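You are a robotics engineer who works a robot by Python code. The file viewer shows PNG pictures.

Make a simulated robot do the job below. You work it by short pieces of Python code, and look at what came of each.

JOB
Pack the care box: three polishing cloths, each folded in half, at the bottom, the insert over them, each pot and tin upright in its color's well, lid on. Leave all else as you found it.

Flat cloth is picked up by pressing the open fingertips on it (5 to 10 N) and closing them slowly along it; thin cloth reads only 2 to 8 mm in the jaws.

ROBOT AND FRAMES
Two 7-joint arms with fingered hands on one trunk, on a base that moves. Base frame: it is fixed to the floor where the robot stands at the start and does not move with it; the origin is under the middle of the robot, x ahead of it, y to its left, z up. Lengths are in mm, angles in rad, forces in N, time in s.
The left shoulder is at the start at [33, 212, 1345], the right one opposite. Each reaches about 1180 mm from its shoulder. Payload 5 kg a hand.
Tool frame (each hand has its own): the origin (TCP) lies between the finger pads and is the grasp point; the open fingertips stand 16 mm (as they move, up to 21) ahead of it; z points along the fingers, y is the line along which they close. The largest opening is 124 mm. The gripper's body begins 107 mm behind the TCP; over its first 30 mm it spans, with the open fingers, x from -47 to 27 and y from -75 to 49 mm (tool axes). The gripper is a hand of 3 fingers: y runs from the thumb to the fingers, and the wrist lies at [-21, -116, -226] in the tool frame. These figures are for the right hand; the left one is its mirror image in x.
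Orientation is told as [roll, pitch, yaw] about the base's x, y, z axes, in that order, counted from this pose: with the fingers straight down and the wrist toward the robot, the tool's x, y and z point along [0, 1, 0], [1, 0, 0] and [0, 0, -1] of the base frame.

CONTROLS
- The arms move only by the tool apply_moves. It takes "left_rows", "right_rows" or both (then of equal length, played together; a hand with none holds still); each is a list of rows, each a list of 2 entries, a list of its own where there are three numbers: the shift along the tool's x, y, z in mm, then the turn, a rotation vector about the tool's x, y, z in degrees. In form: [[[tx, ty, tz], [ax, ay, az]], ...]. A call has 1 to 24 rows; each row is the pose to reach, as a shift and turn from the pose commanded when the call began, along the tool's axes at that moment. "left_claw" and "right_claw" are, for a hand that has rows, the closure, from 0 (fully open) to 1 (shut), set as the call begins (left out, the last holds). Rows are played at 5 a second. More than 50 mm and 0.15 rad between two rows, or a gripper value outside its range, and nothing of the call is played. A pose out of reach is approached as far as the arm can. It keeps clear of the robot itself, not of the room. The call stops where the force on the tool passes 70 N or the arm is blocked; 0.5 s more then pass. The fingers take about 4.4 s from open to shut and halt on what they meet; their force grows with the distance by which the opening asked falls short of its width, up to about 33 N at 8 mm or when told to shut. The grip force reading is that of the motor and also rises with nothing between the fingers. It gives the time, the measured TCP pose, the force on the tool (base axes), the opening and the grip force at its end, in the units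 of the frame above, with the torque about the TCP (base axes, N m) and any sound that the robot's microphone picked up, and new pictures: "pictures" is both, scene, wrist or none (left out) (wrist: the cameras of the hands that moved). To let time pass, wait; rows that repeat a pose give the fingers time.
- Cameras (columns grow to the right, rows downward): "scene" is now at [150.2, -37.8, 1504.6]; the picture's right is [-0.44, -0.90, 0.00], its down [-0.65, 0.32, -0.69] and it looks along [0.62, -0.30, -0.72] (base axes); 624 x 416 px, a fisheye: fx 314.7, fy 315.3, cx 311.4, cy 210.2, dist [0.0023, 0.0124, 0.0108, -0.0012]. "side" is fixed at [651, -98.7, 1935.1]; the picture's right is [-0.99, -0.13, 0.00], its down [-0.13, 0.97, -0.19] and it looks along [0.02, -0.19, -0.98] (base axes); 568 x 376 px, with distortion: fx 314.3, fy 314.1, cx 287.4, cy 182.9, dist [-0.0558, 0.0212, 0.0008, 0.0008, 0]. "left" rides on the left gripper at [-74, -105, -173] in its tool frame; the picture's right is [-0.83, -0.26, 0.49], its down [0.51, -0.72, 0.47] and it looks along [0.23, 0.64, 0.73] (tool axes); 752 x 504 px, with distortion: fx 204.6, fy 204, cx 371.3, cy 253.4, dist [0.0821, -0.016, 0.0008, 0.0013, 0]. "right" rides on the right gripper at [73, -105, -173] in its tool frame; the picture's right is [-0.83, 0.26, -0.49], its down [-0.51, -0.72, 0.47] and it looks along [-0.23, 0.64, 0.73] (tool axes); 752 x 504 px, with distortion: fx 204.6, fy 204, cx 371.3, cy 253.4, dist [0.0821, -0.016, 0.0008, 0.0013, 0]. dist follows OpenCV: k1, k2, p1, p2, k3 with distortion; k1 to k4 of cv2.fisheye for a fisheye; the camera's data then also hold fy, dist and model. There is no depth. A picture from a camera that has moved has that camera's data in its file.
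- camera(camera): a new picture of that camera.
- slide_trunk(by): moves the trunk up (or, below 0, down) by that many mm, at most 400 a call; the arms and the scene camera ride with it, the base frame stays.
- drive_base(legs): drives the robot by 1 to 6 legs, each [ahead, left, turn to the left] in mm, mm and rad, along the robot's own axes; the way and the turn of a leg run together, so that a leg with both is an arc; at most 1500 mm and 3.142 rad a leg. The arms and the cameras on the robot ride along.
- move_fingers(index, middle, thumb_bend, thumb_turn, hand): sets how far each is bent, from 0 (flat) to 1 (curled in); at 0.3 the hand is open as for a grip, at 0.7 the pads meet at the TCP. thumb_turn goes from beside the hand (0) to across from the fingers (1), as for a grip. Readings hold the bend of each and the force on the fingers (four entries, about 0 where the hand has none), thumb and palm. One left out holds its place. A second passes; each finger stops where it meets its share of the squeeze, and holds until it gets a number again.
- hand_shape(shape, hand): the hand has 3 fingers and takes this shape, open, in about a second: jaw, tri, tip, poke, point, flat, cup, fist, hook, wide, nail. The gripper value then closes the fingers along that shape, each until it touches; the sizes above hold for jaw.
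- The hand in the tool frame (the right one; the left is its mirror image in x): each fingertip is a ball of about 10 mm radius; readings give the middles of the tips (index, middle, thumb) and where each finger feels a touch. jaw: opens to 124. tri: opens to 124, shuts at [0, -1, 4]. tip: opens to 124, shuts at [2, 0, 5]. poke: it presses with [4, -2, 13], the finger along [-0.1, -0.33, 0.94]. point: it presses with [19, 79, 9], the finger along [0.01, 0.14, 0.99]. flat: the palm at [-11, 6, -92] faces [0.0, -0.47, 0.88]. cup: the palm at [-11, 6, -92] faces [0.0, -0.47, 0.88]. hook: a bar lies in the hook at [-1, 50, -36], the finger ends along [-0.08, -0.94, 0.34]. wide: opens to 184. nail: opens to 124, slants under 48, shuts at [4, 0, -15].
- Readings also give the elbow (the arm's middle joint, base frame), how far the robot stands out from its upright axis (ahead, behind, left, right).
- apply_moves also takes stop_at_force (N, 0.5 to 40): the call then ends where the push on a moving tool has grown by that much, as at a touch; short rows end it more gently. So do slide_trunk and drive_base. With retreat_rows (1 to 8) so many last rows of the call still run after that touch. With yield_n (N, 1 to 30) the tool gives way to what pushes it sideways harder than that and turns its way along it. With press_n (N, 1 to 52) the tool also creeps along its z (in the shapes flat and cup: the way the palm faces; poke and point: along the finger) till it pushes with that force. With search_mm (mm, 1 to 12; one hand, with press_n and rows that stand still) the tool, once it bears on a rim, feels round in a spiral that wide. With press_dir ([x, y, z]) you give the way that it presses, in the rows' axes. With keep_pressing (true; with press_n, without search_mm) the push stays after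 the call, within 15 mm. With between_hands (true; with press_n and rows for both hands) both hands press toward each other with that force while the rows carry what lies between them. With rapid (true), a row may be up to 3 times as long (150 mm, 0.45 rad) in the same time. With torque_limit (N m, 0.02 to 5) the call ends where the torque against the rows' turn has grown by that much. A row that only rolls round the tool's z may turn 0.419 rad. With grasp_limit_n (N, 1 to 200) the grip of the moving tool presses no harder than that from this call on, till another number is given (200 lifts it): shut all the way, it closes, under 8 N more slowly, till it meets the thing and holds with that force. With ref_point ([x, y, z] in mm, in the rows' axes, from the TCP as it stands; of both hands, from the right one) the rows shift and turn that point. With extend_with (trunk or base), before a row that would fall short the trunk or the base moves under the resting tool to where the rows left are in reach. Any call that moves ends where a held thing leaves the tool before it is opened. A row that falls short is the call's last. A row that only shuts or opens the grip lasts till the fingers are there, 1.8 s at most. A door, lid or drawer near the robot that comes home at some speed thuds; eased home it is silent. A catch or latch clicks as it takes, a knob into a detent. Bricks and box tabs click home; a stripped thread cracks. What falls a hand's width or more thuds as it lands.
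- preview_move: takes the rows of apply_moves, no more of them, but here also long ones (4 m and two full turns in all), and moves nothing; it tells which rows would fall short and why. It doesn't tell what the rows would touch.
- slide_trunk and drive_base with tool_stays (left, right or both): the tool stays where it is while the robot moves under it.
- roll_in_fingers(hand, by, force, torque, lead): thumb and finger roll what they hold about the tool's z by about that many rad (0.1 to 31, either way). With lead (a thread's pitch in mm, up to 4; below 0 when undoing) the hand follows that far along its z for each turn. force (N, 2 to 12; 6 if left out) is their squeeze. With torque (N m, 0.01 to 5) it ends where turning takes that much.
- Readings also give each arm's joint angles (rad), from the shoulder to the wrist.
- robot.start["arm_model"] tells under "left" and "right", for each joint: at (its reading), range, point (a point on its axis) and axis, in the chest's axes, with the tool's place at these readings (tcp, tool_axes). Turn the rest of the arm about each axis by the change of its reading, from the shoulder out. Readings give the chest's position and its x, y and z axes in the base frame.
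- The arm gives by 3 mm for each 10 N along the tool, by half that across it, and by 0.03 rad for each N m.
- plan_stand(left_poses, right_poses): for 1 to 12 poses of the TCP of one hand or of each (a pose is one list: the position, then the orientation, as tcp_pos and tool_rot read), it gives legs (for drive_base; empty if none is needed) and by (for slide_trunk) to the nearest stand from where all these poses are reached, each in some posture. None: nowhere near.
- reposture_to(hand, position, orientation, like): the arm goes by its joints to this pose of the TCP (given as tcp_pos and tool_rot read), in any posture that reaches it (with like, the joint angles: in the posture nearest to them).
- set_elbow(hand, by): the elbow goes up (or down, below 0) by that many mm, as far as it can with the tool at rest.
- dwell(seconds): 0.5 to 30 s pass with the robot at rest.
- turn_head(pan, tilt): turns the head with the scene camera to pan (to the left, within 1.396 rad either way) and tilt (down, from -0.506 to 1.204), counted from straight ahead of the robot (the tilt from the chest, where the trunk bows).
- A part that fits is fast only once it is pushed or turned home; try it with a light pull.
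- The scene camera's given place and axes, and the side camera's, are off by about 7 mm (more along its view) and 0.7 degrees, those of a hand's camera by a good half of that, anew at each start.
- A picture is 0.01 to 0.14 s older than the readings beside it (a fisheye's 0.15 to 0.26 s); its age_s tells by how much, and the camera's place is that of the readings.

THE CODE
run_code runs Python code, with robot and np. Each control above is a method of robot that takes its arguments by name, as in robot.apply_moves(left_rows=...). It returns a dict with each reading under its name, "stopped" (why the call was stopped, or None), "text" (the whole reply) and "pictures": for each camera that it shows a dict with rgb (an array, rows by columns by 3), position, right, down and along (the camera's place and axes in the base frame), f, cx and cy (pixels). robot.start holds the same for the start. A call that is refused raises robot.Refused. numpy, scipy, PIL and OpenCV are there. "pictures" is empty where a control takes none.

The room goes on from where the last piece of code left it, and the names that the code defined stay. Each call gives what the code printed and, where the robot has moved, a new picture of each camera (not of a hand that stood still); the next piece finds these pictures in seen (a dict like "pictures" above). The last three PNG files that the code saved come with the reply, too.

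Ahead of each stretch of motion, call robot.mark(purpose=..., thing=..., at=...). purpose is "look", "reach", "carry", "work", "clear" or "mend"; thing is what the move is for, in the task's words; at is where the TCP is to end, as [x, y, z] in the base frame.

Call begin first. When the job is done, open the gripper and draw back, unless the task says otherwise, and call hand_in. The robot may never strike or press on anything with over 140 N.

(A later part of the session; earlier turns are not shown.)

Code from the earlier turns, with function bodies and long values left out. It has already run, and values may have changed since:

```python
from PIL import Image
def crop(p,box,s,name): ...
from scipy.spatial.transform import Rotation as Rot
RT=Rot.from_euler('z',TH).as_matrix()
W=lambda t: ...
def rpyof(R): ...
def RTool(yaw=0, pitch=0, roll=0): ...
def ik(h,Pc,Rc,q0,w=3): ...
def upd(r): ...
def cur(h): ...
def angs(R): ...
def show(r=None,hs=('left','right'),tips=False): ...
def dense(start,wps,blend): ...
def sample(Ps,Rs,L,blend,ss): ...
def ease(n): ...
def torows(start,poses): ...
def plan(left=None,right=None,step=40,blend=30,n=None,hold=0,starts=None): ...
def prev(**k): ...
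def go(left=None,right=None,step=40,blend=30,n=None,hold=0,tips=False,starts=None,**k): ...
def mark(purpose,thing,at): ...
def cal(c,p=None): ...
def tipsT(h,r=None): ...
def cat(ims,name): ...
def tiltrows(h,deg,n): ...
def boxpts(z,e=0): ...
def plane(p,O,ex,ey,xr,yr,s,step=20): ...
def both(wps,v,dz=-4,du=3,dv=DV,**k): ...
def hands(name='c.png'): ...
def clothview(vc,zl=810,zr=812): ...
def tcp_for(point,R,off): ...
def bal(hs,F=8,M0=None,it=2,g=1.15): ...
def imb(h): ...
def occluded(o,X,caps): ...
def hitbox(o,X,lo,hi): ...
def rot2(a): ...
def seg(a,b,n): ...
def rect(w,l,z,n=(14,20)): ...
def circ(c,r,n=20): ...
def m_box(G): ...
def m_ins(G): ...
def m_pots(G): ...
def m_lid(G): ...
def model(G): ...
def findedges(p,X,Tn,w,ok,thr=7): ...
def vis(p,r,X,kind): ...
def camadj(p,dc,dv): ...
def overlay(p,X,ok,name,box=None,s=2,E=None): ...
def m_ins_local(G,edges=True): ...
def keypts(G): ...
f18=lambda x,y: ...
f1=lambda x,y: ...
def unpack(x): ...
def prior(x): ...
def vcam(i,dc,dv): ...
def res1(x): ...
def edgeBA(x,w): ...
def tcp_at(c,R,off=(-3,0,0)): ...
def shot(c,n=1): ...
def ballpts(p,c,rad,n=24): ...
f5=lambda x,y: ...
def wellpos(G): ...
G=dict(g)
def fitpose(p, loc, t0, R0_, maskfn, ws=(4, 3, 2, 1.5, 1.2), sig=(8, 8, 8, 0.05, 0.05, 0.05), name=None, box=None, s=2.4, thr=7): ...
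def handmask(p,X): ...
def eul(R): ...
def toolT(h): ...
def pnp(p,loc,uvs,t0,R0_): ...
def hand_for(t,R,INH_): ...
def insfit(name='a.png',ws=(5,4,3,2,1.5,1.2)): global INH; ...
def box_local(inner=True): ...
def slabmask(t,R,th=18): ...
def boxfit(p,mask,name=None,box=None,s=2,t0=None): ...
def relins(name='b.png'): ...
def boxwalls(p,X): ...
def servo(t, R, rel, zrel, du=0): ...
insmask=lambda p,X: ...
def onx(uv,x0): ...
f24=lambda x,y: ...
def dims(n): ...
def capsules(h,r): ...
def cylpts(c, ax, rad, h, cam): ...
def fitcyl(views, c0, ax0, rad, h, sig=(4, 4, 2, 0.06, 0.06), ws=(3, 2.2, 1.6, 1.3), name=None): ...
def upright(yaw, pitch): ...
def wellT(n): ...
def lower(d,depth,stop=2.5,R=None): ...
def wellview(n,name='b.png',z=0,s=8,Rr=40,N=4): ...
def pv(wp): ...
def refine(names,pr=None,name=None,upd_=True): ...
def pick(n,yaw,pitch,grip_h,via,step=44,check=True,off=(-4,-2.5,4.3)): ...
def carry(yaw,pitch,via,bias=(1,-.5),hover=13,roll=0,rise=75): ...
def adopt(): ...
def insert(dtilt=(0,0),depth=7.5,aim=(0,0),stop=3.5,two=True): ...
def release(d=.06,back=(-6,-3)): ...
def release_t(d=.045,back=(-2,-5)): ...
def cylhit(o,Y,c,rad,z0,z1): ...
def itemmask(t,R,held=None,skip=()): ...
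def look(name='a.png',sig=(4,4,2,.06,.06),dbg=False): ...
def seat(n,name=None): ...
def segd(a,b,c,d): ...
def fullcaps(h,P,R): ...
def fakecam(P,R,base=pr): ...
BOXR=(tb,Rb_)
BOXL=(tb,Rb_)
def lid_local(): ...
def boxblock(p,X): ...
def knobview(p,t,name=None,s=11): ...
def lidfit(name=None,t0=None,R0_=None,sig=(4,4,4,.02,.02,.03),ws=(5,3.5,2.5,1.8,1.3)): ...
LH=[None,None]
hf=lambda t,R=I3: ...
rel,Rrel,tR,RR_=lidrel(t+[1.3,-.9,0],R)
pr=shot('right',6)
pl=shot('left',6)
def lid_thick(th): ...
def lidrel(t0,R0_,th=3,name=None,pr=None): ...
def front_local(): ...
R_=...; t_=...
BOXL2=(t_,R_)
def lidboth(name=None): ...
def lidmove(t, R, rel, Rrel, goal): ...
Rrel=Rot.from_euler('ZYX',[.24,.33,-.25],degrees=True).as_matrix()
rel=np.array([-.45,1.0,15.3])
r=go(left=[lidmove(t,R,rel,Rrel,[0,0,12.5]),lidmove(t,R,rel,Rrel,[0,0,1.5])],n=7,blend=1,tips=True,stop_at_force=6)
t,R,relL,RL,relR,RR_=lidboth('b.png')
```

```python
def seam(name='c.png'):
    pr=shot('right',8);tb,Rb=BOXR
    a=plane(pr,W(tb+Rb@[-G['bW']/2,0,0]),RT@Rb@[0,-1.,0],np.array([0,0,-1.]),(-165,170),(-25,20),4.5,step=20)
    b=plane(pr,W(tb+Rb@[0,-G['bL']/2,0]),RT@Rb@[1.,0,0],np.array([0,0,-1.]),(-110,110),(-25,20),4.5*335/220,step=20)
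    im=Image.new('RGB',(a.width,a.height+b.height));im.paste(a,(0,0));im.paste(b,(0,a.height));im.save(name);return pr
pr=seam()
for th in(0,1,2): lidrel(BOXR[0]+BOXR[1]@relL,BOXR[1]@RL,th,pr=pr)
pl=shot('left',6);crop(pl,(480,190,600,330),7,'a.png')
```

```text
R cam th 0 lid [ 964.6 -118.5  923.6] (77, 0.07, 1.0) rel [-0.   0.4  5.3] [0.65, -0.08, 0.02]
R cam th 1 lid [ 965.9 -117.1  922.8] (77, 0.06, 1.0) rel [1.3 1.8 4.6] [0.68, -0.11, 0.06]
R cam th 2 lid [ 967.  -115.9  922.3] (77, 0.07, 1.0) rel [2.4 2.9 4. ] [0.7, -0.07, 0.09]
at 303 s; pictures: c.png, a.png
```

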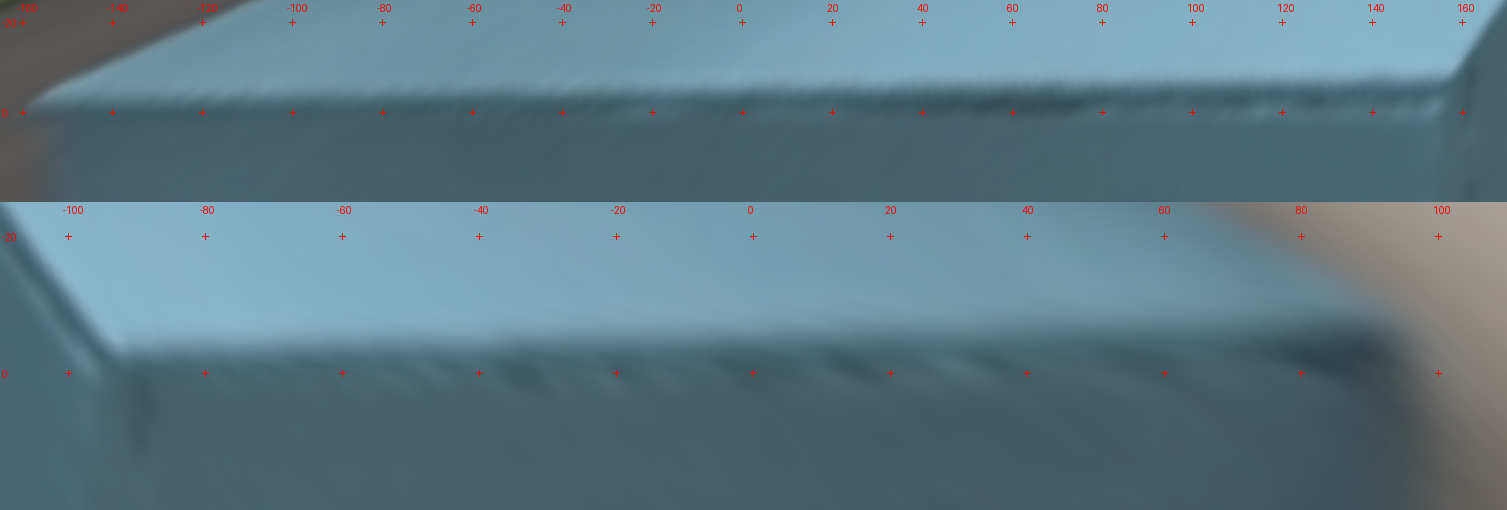

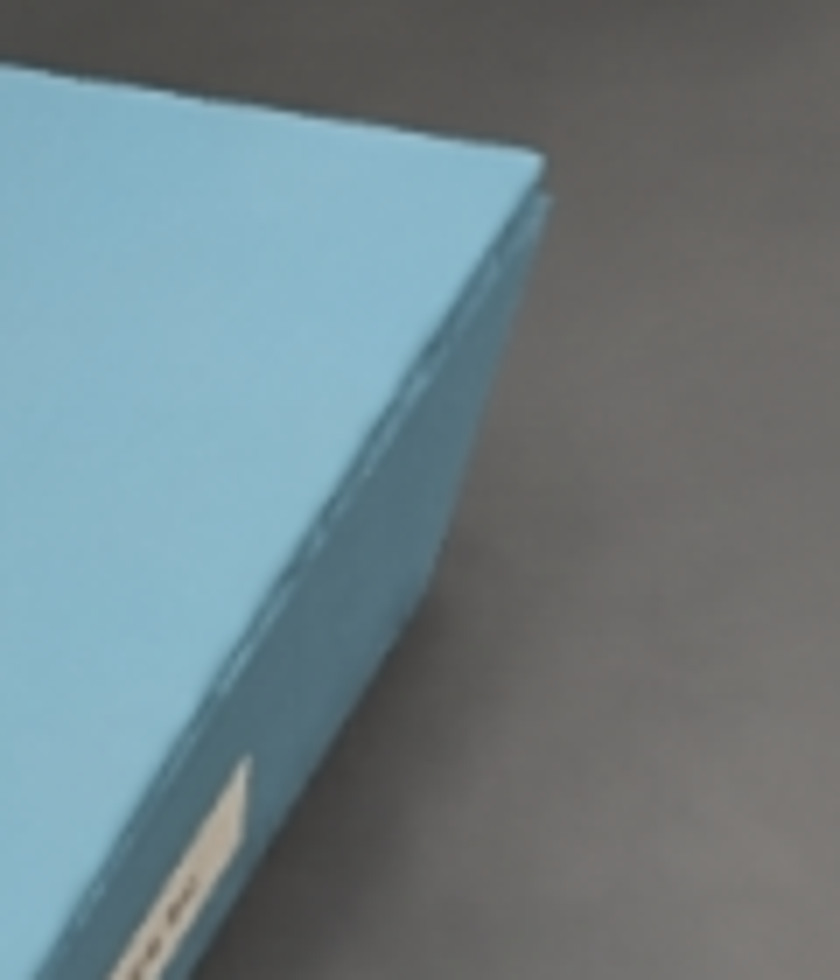

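```python
p,Rb=cur('left');mark('work','lid',p+[0,0,-1])
Rrel=Rot.from_euler('ZYX',[.8,0,0],degrees=True).as_matrix()
a=lidmove(t,R,np.zeros(3),Rrel,[-.2,0,0]);b=lidmove(t,R,np.zeros(3),Rrel,[-.2,0,-3]);c=lidmove(t,R,np.zeros(3),Rrel,[-.2,0,-6])
rows=torows(cur('left'),[a,a,b,c])
r=upd(robot.apply_moves(left_rows=rows,stop_at_force=14));show(hs=['left'],tips=True);print(r['text'].split('head pan')[-1])
t,R,relL,RL,relR,RR_=lidboth();pr=seam();lidrel(BOXR[0]+BOXR[1]@relL,BOXR[1]@RL,0,pr=pr)
```

```text
t 304.8 stopped: None
  left T [ 959.7 -119.9  937.7] ypr [-31.3  -0.2  -2.4] F [ 0.6 -0.5  9.6] M [0.1, 0.22, 0.01] w 13.0 gf 22.1 ff [32.7, 18.9, 0.0, 0.0, 31.2, 0.0] elb [ 567.5  258.6 1038. ]
     tips [[-7.9, 16.8, 5.1], [14.6, 9.5, 4.0], [-1.7, -18.0, 3.2]] bend [0.65, 0.7, 0.64, 1.0] q [1.063, 0.274, -0.81, 1.529, 0.63, -1.274, 0.279]
, tilt: [-0.099, 0.85]
lid [ 964.1 -117.8  924.5] [0.08, 0.08, 0.04] (53, 0.06, 1.0) in hand [ 4.7  2.6 13. ]
L box [ 964.2 -117.2  918.5] (62, 0.08, 0.98) rel [-0.  -0.6  6. ] [0.04, 0.15, 0.01]
R cam th 4 lid [ 968.3 -114.5  921.3] (77, 0.08, 1.0) rel [3.6 4.4 3.1] [0.12, 0.15, 0.08]
R cam th 0 lid [ 964.5 -118.4  923. ] (77, 0.06, 1.0) rel [-0.1  0.4  4.7] [0.09, -0.12, 0.07]
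at 305 s; pictures: scene, side, c.png
```

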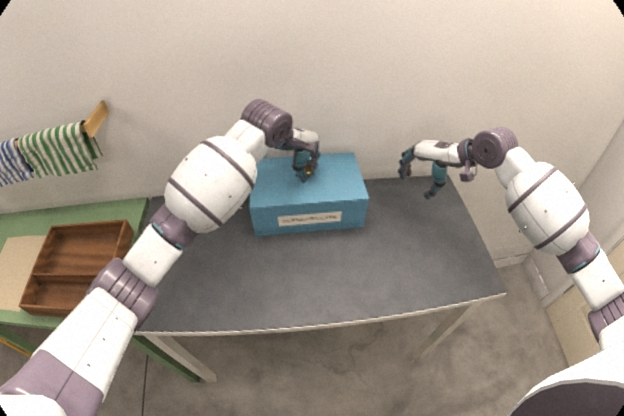

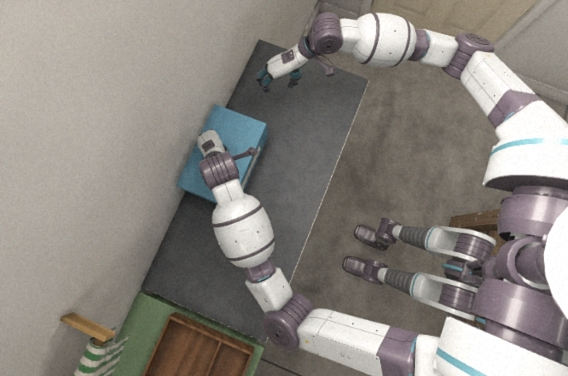

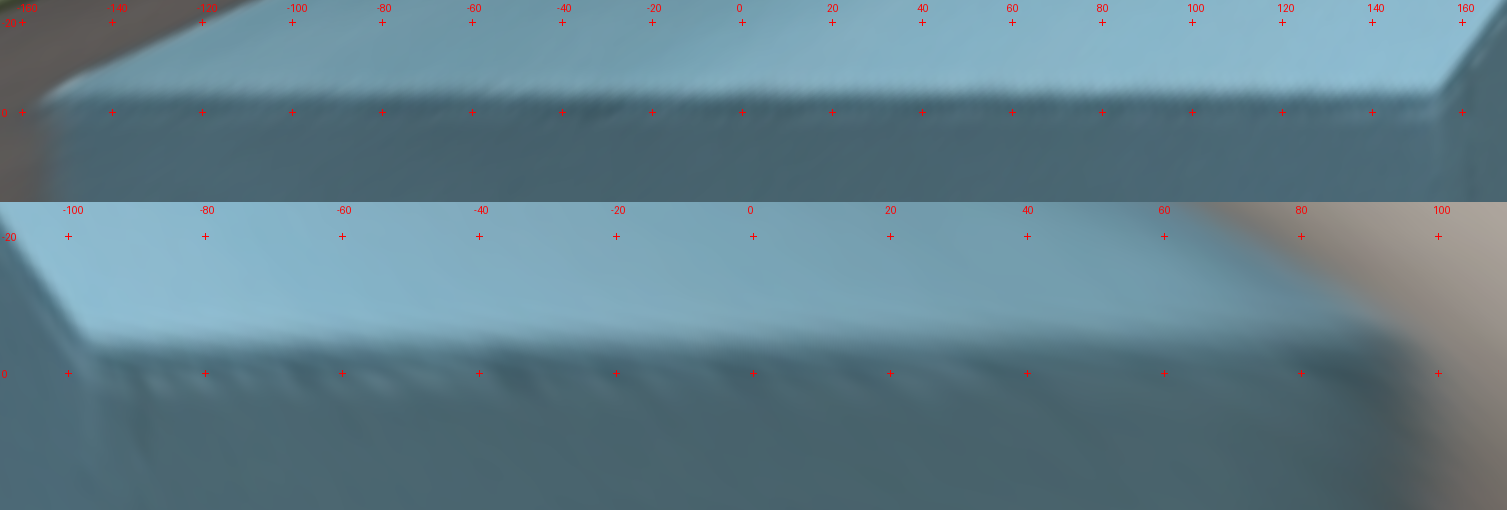

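```python
p,Rb=cur('left');tg=np.array([850,130,1010.]);mark('clear','lid',tg)
rows=torows(cur('left'),[(p+[0,0,z],Rb) for z in(3,5,5.5,6.5,7.5,8.5)])
r=upd(robot.apply_moves(left_rows=rows,left_claw=.5));show(hs=['left'],tips=True)
if not r['stopped'] and r['left_grip_width']>42:
    p,Rb=cur('left');r=go(left=[(p+[0,0,62],Rb),(tg,RTool(-32,-6))],step=40,blend=30,tips=True)
    print(r['text'].split('head pan')[-1])
    pr=seam();lidrel(BOXR[0]+[0,0,5],BOXR[1],0,pr=pr)
    pl=shot('left',4);crop(pl,(330,0,752,330),3,'b.png')
```

```text
t 306.4 stopped: None
  left T [ 960.3 -119.6  940.2] ypr [-31.3  -0.2  -2.3] F [ 0.3 -0.7 -0.2] M [0.1, 0.02, 0.03] w 60.9 gf 0.1 ff [0.0, 0.0, 0.1, 0.0, 0.0, 0.0] elb [ 568.3  259.6 1039.1]
     tips [[-7.7, 41.3, 4.7], [15.5, 40.5, 5.2], [-0.8, -42.2, 4.5]] bend [0.5, 0.5, 0.5, 1.0] q [1.065, 0.276, -0.808, 1.536, 0.628, -1.281, 0.281]
t 309.1 stopped: None
  left T [ 850.2  130.7 1009.4] ypr [-32.   -6.4   0.2] F [ 0.2 -0.5 -0.1] M [0.07, 0.03, 0.03] w 61.1 gf 0.0 ff [0.1, 0.0, 0.1, 0.0, 0.1, 0.0] elb [ 421.1  482.9 1062.9]
     tips [[-7.7, 41.3, 4.7], [15.5, 40.5, 5.2], [-0.8, -42.2, 4.5]] bend [0.5, 0.5, 0.5, 1.0] q [0.805, 0.796, -0.524, 2.028, 0.885, -1.232, 0.19]
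, tilt: [-0.099, 0.85]
R cam th 0 lid [ 964.7 -118.5  923.3] (88, 0.06, 1.0) rel [0.1 0.4 5.1] [-0.26, -0.04, 0.11]
at 309 s; pictures: scene, left, side, c.png, b.png
```

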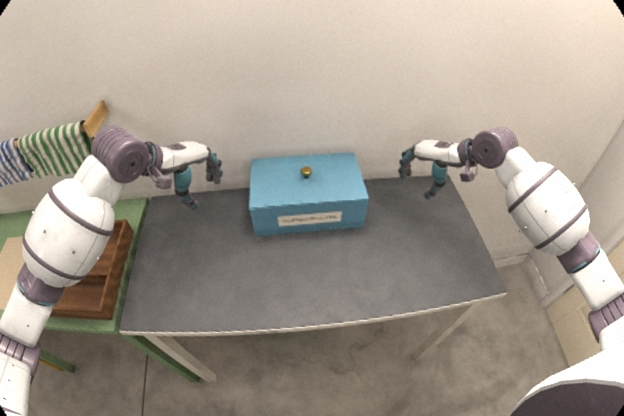

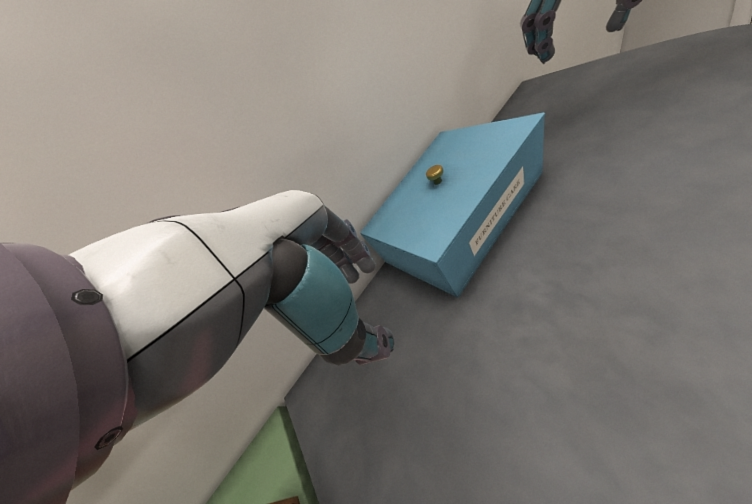

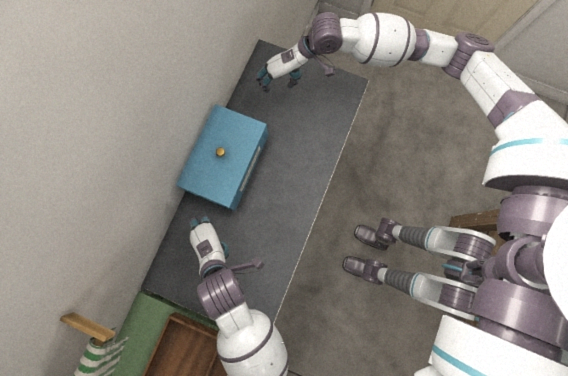

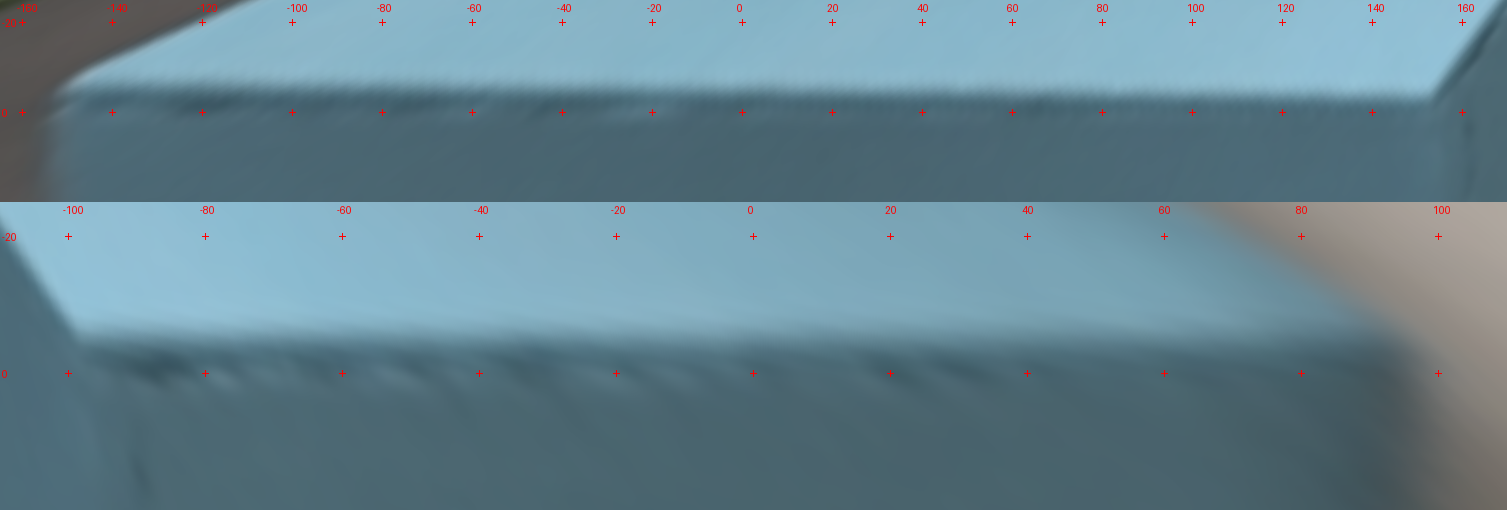

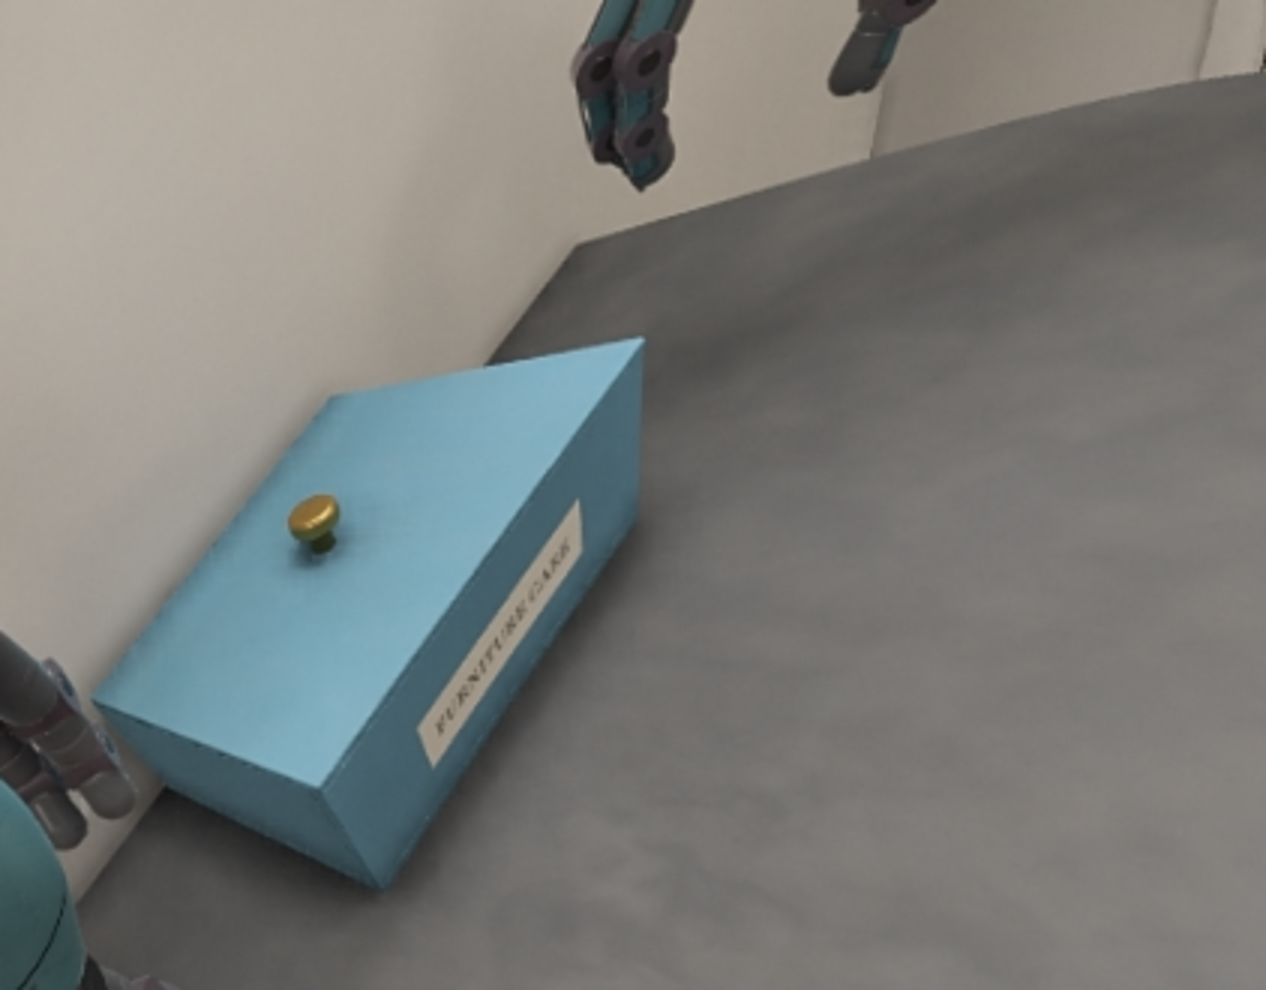

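Request:
hand_in()

```text
Handed in.
```

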